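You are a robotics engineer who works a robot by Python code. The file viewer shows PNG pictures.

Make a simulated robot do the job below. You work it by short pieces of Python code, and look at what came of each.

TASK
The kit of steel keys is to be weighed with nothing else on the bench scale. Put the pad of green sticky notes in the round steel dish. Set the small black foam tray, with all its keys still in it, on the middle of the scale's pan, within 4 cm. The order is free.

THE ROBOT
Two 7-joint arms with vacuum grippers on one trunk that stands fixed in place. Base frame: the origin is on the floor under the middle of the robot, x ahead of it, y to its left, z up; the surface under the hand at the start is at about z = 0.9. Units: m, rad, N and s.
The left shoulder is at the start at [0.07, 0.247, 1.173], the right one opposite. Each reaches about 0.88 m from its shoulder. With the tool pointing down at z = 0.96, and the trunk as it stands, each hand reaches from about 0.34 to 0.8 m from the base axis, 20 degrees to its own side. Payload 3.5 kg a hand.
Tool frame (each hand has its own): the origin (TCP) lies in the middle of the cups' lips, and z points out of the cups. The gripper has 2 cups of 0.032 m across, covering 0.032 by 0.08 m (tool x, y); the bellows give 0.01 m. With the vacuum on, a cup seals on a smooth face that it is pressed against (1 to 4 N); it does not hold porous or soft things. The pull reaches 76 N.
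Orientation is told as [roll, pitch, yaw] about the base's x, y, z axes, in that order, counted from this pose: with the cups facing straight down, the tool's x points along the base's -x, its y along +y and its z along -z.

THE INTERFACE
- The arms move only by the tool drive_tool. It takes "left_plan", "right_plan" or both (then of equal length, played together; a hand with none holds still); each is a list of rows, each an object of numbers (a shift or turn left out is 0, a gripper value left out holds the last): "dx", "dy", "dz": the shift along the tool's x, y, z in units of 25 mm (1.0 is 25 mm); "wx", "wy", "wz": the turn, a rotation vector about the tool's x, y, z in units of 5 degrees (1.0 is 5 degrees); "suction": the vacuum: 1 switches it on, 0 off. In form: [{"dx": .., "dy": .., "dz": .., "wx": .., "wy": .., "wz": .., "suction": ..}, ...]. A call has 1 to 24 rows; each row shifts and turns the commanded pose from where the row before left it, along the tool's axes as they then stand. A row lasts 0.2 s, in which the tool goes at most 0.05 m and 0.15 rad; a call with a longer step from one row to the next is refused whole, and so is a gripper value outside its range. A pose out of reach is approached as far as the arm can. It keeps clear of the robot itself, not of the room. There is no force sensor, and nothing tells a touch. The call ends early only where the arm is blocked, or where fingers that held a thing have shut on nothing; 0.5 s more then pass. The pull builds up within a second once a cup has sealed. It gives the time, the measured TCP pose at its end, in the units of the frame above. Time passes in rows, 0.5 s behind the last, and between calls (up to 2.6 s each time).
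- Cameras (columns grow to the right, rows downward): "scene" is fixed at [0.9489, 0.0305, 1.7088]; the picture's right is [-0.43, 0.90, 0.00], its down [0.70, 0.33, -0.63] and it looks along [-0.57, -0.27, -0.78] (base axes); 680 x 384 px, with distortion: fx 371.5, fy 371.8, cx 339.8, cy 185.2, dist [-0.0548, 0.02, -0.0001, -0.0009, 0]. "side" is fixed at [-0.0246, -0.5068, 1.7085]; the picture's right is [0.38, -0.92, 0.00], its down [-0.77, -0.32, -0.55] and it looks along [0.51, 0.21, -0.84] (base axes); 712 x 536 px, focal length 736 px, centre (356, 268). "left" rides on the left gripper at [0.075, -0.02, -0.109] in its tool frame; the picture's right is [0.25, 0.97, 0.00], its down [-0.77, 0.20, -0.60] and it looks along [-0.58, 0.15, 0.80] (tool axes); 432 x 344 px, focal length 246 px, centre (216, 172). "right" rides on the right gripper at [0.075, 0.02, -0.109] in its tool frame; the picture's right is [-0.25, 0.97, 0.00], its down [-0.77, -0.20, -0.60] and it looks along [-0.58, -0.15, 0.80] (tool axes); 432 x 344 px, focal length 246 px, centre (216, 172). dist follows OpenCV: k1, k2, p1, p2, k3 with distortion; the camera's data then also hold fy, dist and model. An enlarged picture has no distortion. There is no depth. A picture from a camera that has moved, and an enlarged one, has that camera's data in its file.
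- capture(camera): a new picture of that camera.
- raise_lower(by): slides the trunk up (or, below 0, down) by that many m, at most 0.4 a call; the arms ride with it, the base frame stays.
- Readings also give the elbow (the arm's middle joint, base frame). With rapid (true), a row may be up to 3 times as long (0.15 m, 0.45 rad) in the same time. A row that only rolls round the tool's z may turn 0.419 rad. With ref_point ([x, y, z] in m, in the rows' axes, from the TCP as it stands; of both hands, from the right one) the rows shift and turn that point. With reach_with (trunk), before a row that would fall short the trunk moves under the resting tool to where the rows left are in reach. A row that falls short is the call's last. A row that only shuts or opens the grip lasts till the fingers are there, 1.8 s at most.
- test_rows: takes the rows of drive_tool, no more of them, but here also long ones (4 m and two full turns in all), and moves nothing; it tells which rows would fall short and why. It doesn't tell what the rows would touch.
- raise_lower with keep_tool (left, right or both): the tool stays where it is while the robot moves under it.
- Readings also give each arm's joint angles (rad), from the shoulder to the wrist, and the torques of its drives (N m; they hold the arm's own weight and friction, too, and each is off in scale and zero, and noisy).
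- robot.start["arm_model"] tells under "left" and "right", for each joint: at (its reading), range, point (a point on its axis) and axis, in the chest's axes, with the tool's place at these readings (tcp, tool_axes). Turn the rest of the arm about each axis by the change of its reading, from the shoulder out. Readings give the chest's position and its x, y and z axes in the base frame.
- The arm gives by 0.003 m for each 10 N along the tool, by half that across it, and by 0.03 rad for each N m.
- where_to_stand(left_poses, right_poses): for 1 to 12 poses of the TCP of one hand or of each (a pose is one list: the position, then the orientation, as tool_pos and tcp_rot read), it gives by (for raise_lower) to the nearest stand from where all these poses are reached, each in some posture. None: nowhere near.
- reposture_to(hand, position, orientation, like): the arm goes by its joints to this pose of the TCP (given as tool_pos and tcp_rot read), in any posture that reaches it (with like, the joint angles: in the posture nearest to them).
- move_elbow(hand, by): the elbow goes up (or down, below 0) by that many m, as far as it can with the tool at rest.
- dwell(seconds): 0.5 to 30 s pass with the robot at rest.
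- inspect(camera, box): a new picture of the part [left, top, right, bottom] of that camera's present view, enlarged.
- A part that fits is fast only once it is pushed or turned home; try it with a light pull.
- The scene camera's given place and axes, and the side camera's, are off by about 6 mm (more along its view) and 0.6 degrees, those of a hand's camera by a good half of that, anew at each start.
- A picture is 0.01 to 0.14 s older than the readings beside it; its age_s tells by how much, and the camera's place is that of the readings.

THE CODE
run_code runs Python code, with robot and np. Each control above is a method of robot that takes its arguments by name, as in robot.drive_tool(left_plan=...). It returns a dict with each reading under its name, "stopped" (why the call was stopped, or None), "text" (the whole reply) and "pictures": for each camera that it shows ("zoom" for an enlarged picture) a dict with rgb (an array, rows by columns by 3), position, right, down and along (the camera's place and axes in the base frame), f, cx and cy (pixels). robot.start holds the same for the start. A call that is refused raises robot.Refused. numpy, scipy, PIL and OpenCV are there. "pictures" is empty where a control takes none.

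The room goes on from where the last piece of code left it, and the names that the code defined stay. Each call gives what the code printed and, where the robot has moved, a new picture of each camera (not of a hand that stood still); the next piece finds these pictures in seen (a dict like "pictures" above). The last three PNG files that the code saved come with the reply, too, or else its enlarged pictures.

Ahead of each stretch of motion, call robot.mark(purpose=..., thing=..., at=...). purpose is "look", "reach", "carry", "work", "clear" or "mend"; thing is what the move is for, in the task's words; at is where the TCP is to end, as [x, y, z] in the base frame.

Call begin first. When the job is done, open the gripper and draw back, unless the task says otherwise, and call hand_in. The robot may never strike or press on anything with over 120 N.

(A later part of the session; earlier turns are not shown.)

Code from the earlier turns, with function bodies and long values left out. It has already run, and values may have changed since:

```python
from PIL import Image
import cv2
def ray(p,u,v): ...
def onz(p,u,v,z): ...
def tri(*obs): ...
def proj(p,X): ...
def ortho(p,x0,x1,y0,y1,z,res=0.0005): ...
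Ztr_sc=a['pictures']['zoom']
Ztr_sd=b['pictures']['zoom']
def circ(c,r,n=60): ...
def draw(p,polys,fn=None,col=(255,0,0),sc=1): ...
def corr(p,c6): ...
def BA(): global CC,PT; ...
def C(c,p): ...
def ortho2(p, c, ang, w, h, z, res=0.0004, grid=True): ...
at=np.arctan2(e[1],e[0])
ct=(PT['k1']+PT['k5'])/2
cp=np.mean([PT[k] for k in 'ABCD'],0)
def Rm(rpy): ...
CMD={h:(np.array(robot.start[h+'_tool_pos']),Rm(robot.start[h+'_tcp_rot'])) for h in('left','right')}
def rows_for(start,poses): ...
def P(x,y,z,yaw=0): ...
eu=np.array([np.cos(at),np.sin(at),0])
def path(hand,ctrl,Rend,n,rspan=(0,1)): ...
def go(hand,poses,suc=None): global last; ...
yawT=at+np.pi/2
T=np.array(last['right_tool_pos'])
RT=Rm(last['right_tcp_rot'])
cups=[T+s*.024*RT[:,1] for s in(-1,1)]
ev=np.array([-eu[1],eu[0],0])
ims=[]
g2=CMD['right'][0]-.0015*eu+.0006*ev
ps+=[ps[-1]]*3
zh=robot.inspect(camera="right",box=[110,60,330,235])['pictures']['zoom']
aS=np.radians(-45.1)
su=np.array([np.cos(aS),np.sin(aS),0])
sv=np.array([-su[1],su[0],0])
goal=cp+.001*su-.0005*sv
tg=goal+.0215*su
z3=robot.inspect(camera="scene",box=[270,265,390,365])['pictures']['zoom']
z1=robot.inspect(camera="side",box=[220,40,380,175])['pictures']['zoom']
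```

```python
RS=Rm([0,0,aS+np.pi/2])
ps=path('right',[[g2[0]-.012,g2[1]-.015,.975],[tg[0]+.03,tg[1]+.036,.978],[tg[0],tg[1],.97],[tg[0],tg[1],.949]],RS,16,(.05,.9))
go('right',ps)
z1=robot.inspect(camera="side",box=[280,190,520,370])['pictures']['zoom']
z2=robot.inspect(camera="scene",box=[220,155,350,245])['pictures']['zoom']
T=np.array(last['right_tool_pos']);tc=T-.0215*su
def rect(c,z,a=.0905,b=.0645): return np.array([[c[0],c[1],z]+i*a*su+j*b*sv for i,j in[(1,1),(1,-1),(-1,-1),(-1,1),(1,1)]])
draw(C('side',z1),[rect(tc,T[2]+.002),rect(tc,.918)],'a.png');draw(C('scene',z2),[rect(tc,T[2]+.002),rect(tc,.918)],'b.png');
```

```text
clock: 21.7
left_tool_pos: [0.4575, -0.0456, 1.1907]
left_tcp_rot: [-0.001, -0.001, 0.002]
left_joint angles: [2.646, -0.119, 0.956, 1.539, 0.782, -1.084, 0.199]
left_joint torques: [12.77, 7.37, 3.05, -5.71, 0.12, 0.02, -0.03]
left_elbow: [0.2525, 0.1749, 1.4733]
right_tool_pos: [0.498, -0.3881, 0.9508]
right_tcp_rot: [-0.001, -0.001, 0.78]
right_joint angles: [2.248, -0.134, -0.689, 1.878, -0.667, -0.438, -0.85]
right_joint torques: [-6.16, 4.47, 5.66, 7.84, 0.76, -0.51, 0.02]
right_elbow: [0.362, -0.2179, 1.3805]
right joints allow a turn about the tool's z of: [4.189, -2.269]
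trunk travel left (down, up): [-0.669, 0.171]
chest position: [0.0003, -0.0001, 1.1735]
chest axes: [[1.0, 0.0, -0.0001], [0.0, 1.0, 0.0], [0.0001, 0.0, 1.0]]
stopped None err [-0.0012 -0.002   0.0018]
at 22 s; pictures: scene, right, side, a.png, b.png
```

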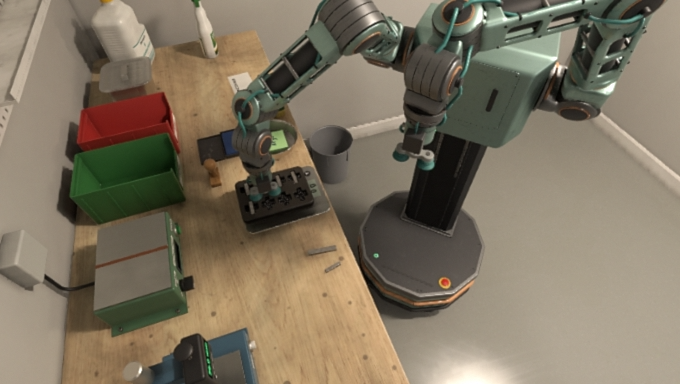

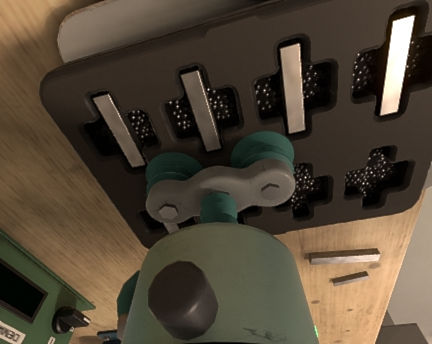

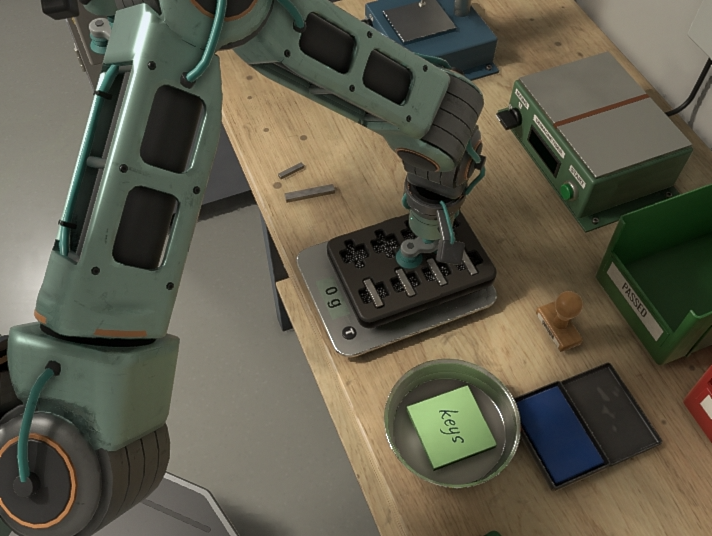

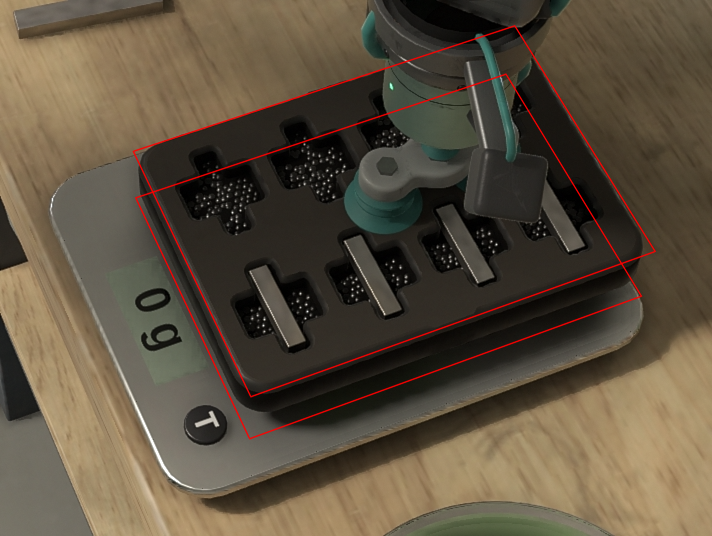

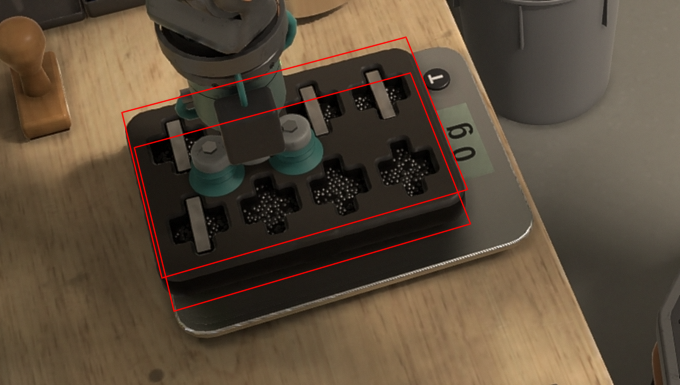

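```python
q=tg+.0015*sv
go('right',path('right',[[q[0],q[1],.934]],RS,4))
z1=robot.inspect(camera="side",box=[280,190,520,370])['pictures']['zoom']
```

```text
clock: 22.8
left_tool_pos: [0.4572, -0.0455, 1.1908]
left_tcp_rot: [-0.001, -0.001, 0.002]
left_joint angles: [2.646, -0.119, 0.956, 1.539, 0.782, -1.084, 0.199]
left_joint torques: [12.03, 8.45, 3.26, -5.26, 0.1, 0.08, -0.01]
left_elbow: [0.2525, 0.1749, 1.4733]
right_tool_pos: [0.501, -0.3864, 0.9365]
right_tcp_rot: [-0.002, -0.002, 0.782]
right_joint angles: [2.22, -0.127, -0.677, 1.866, -0.66, -0.421, -0.846]
right_joint torques: [-7.44, 3.93, 6.35, 8.5, 0.92, -0.46, 0.03]
right_elbow: [0.3704, -0.2198, 1.3703]
right joints allow a turn about the tool's z of: [4.189, -2.269]
trunk travel left (down, up): [-0.669, 0.171]
chest position: [0.0, 0.0, 1.1736]
chest axes: [[1.0, 0.0, 0.0001], [0.0, 1.0, -0.0001], [-0.0001, 0.0001, 1.0]]
stopped None err [ 0.0007 -0.0013  0.0025]
at 23 s; pictures: scene, right, side, 068_zoom.png
```

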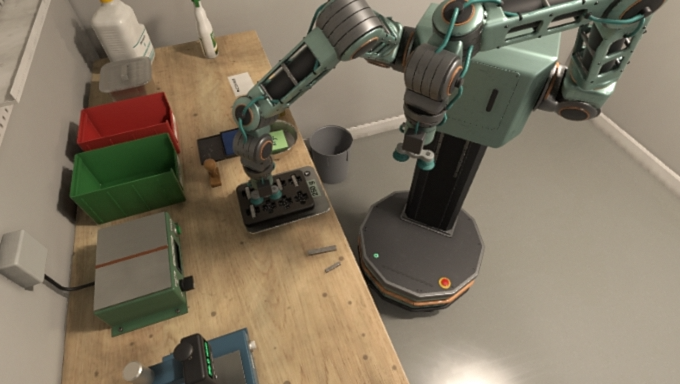

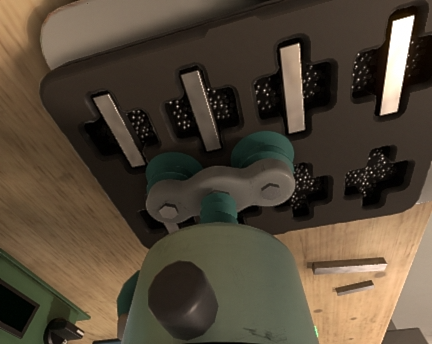

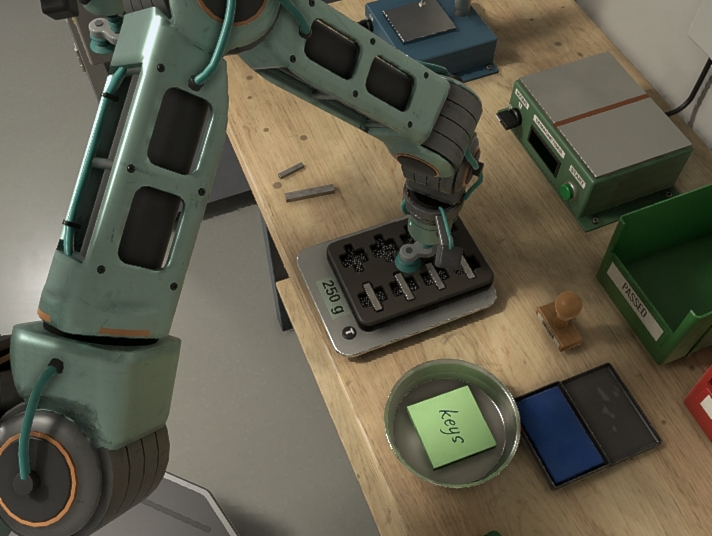

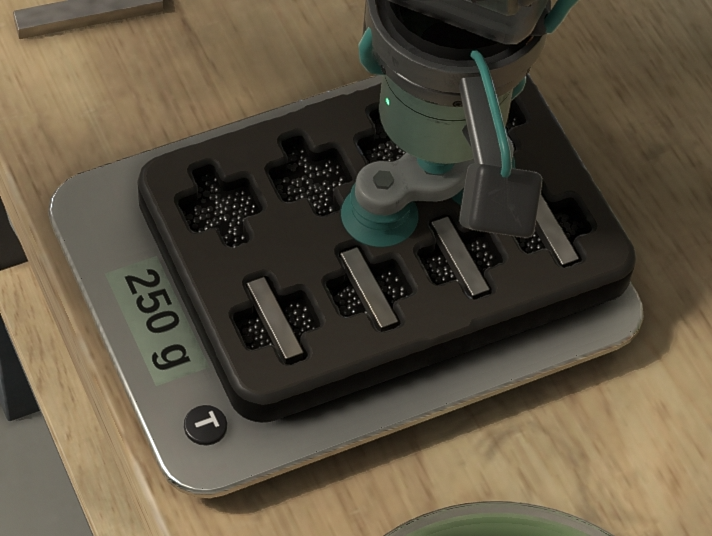

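```python
end=[float(q[0]),float(q[1]-.03),1.09]
robot.mark(purpose="clear",thing="small black foam tray",at=end)
ps=[CMD['right']]*4+path('right',[[q[0],q[1],1.02],end],RS,7)
go('right',ps,{0:0})
z1=robot.inspect(camera="side",box=[280,190,520,370])['pictures']['zoom']
z2=robot.inspect(camera="scene",box=[220,155,350,245])['pictures']['zoom']
z3=robot.inspect(camera="side",box=[360,345,560,495])['pictures']['zoom']
Image.fromarray(np.hstack([ortho2(C(c_,p_),cp,aS,.28,.22,.938) for c_,p_ in[('side',z1),('scene',z2)]])).save('a.png')
Image.fromarray(z1['rgb']).save('b.png');Image.fromarray(z3['rgb']).save('c.png')
```

```text
clock: 25.7
left_tool_pos: [0.4576, -0.0459, 1.1906]
left_tcp_rot: [-0.001, -0.001, 0.002]
left_joint angles: [2.646, -0.119, 0.956, 1.539, 0.782, -1.084, 0.199]
left_joint torques: [12.8, 7.63, 2.81, -5.62, 0.09, -0.02, -0.05]
left_elbow: [0.2525, 0.1749, 1.4733]
right_tool_pos: [0.5013, -0.4155, 1.0912]
right_tcp_rot: [-0.002, -0.002, 0.781]
right_joint angles: [2.506, -0.105, -0.775, 1.777, -0.742, -0.787, -0.838]
right_joint torques: [18.43, -2.41, -2.4, -5.95, 0.04, -0.08, 0.12]
right_elbow: [0.3008, -0.2298, 1.447]
right joints allow a turn about the tool's z of: [4.363, -2.269]
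trunk travel left (down, up): [-0.669, 0.171]
chest position: [0.0004, -0.0004, 1.1735]
chest axes: [[1.0, 0.0, -0.0003], [0.0, 1.0, 0.0003], [0.0003, -0.0003, 1.0]]
stopped None err [ 0.001  -0.0004  0.0012]
at 26 s; pictures: scene, right, side, a.png, b.png, c.png
```

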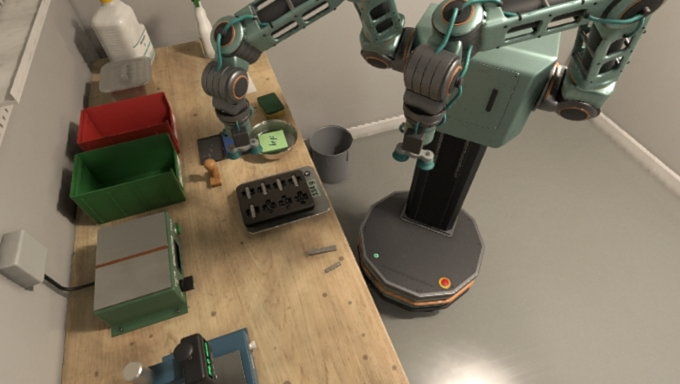

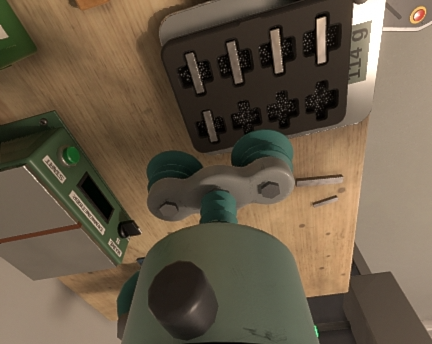

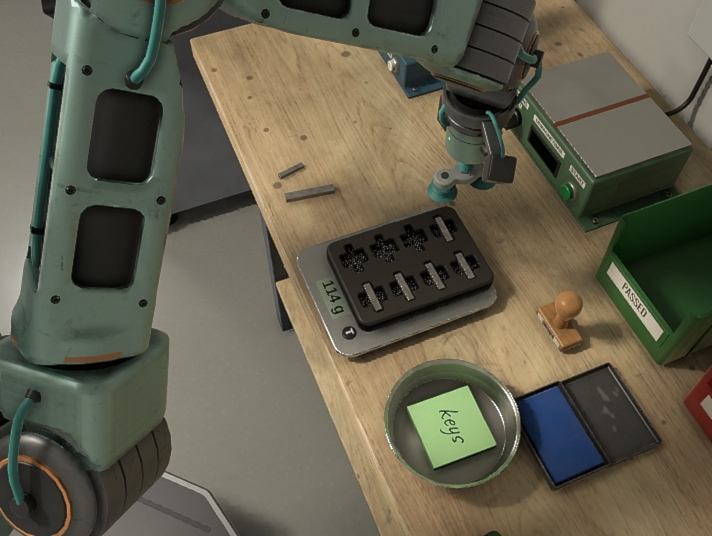

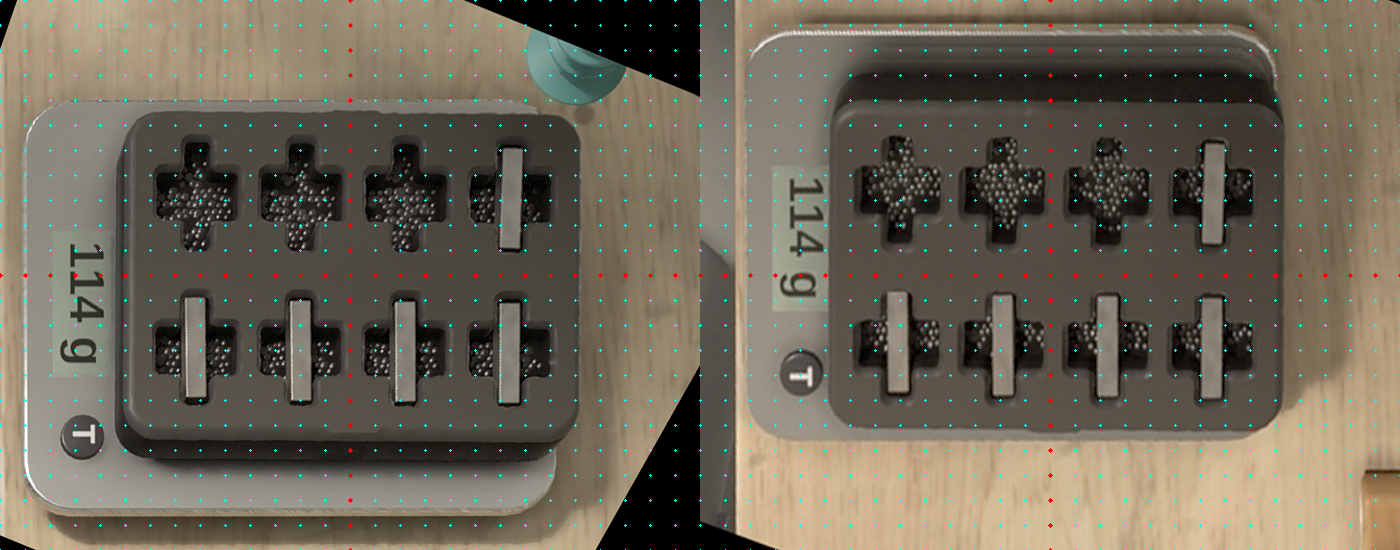

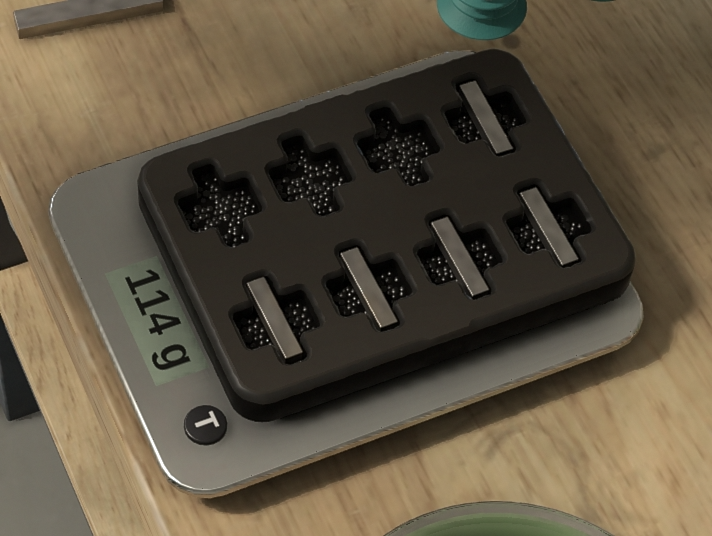

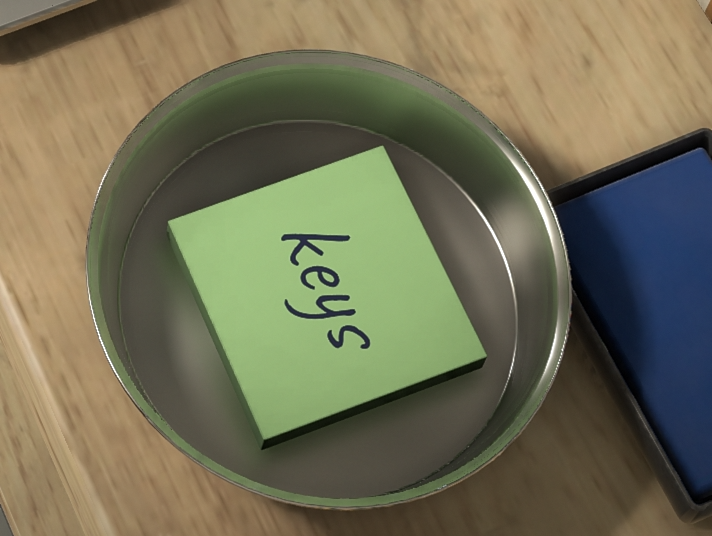

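Request:
hand_in()

```text
Handed in.
```

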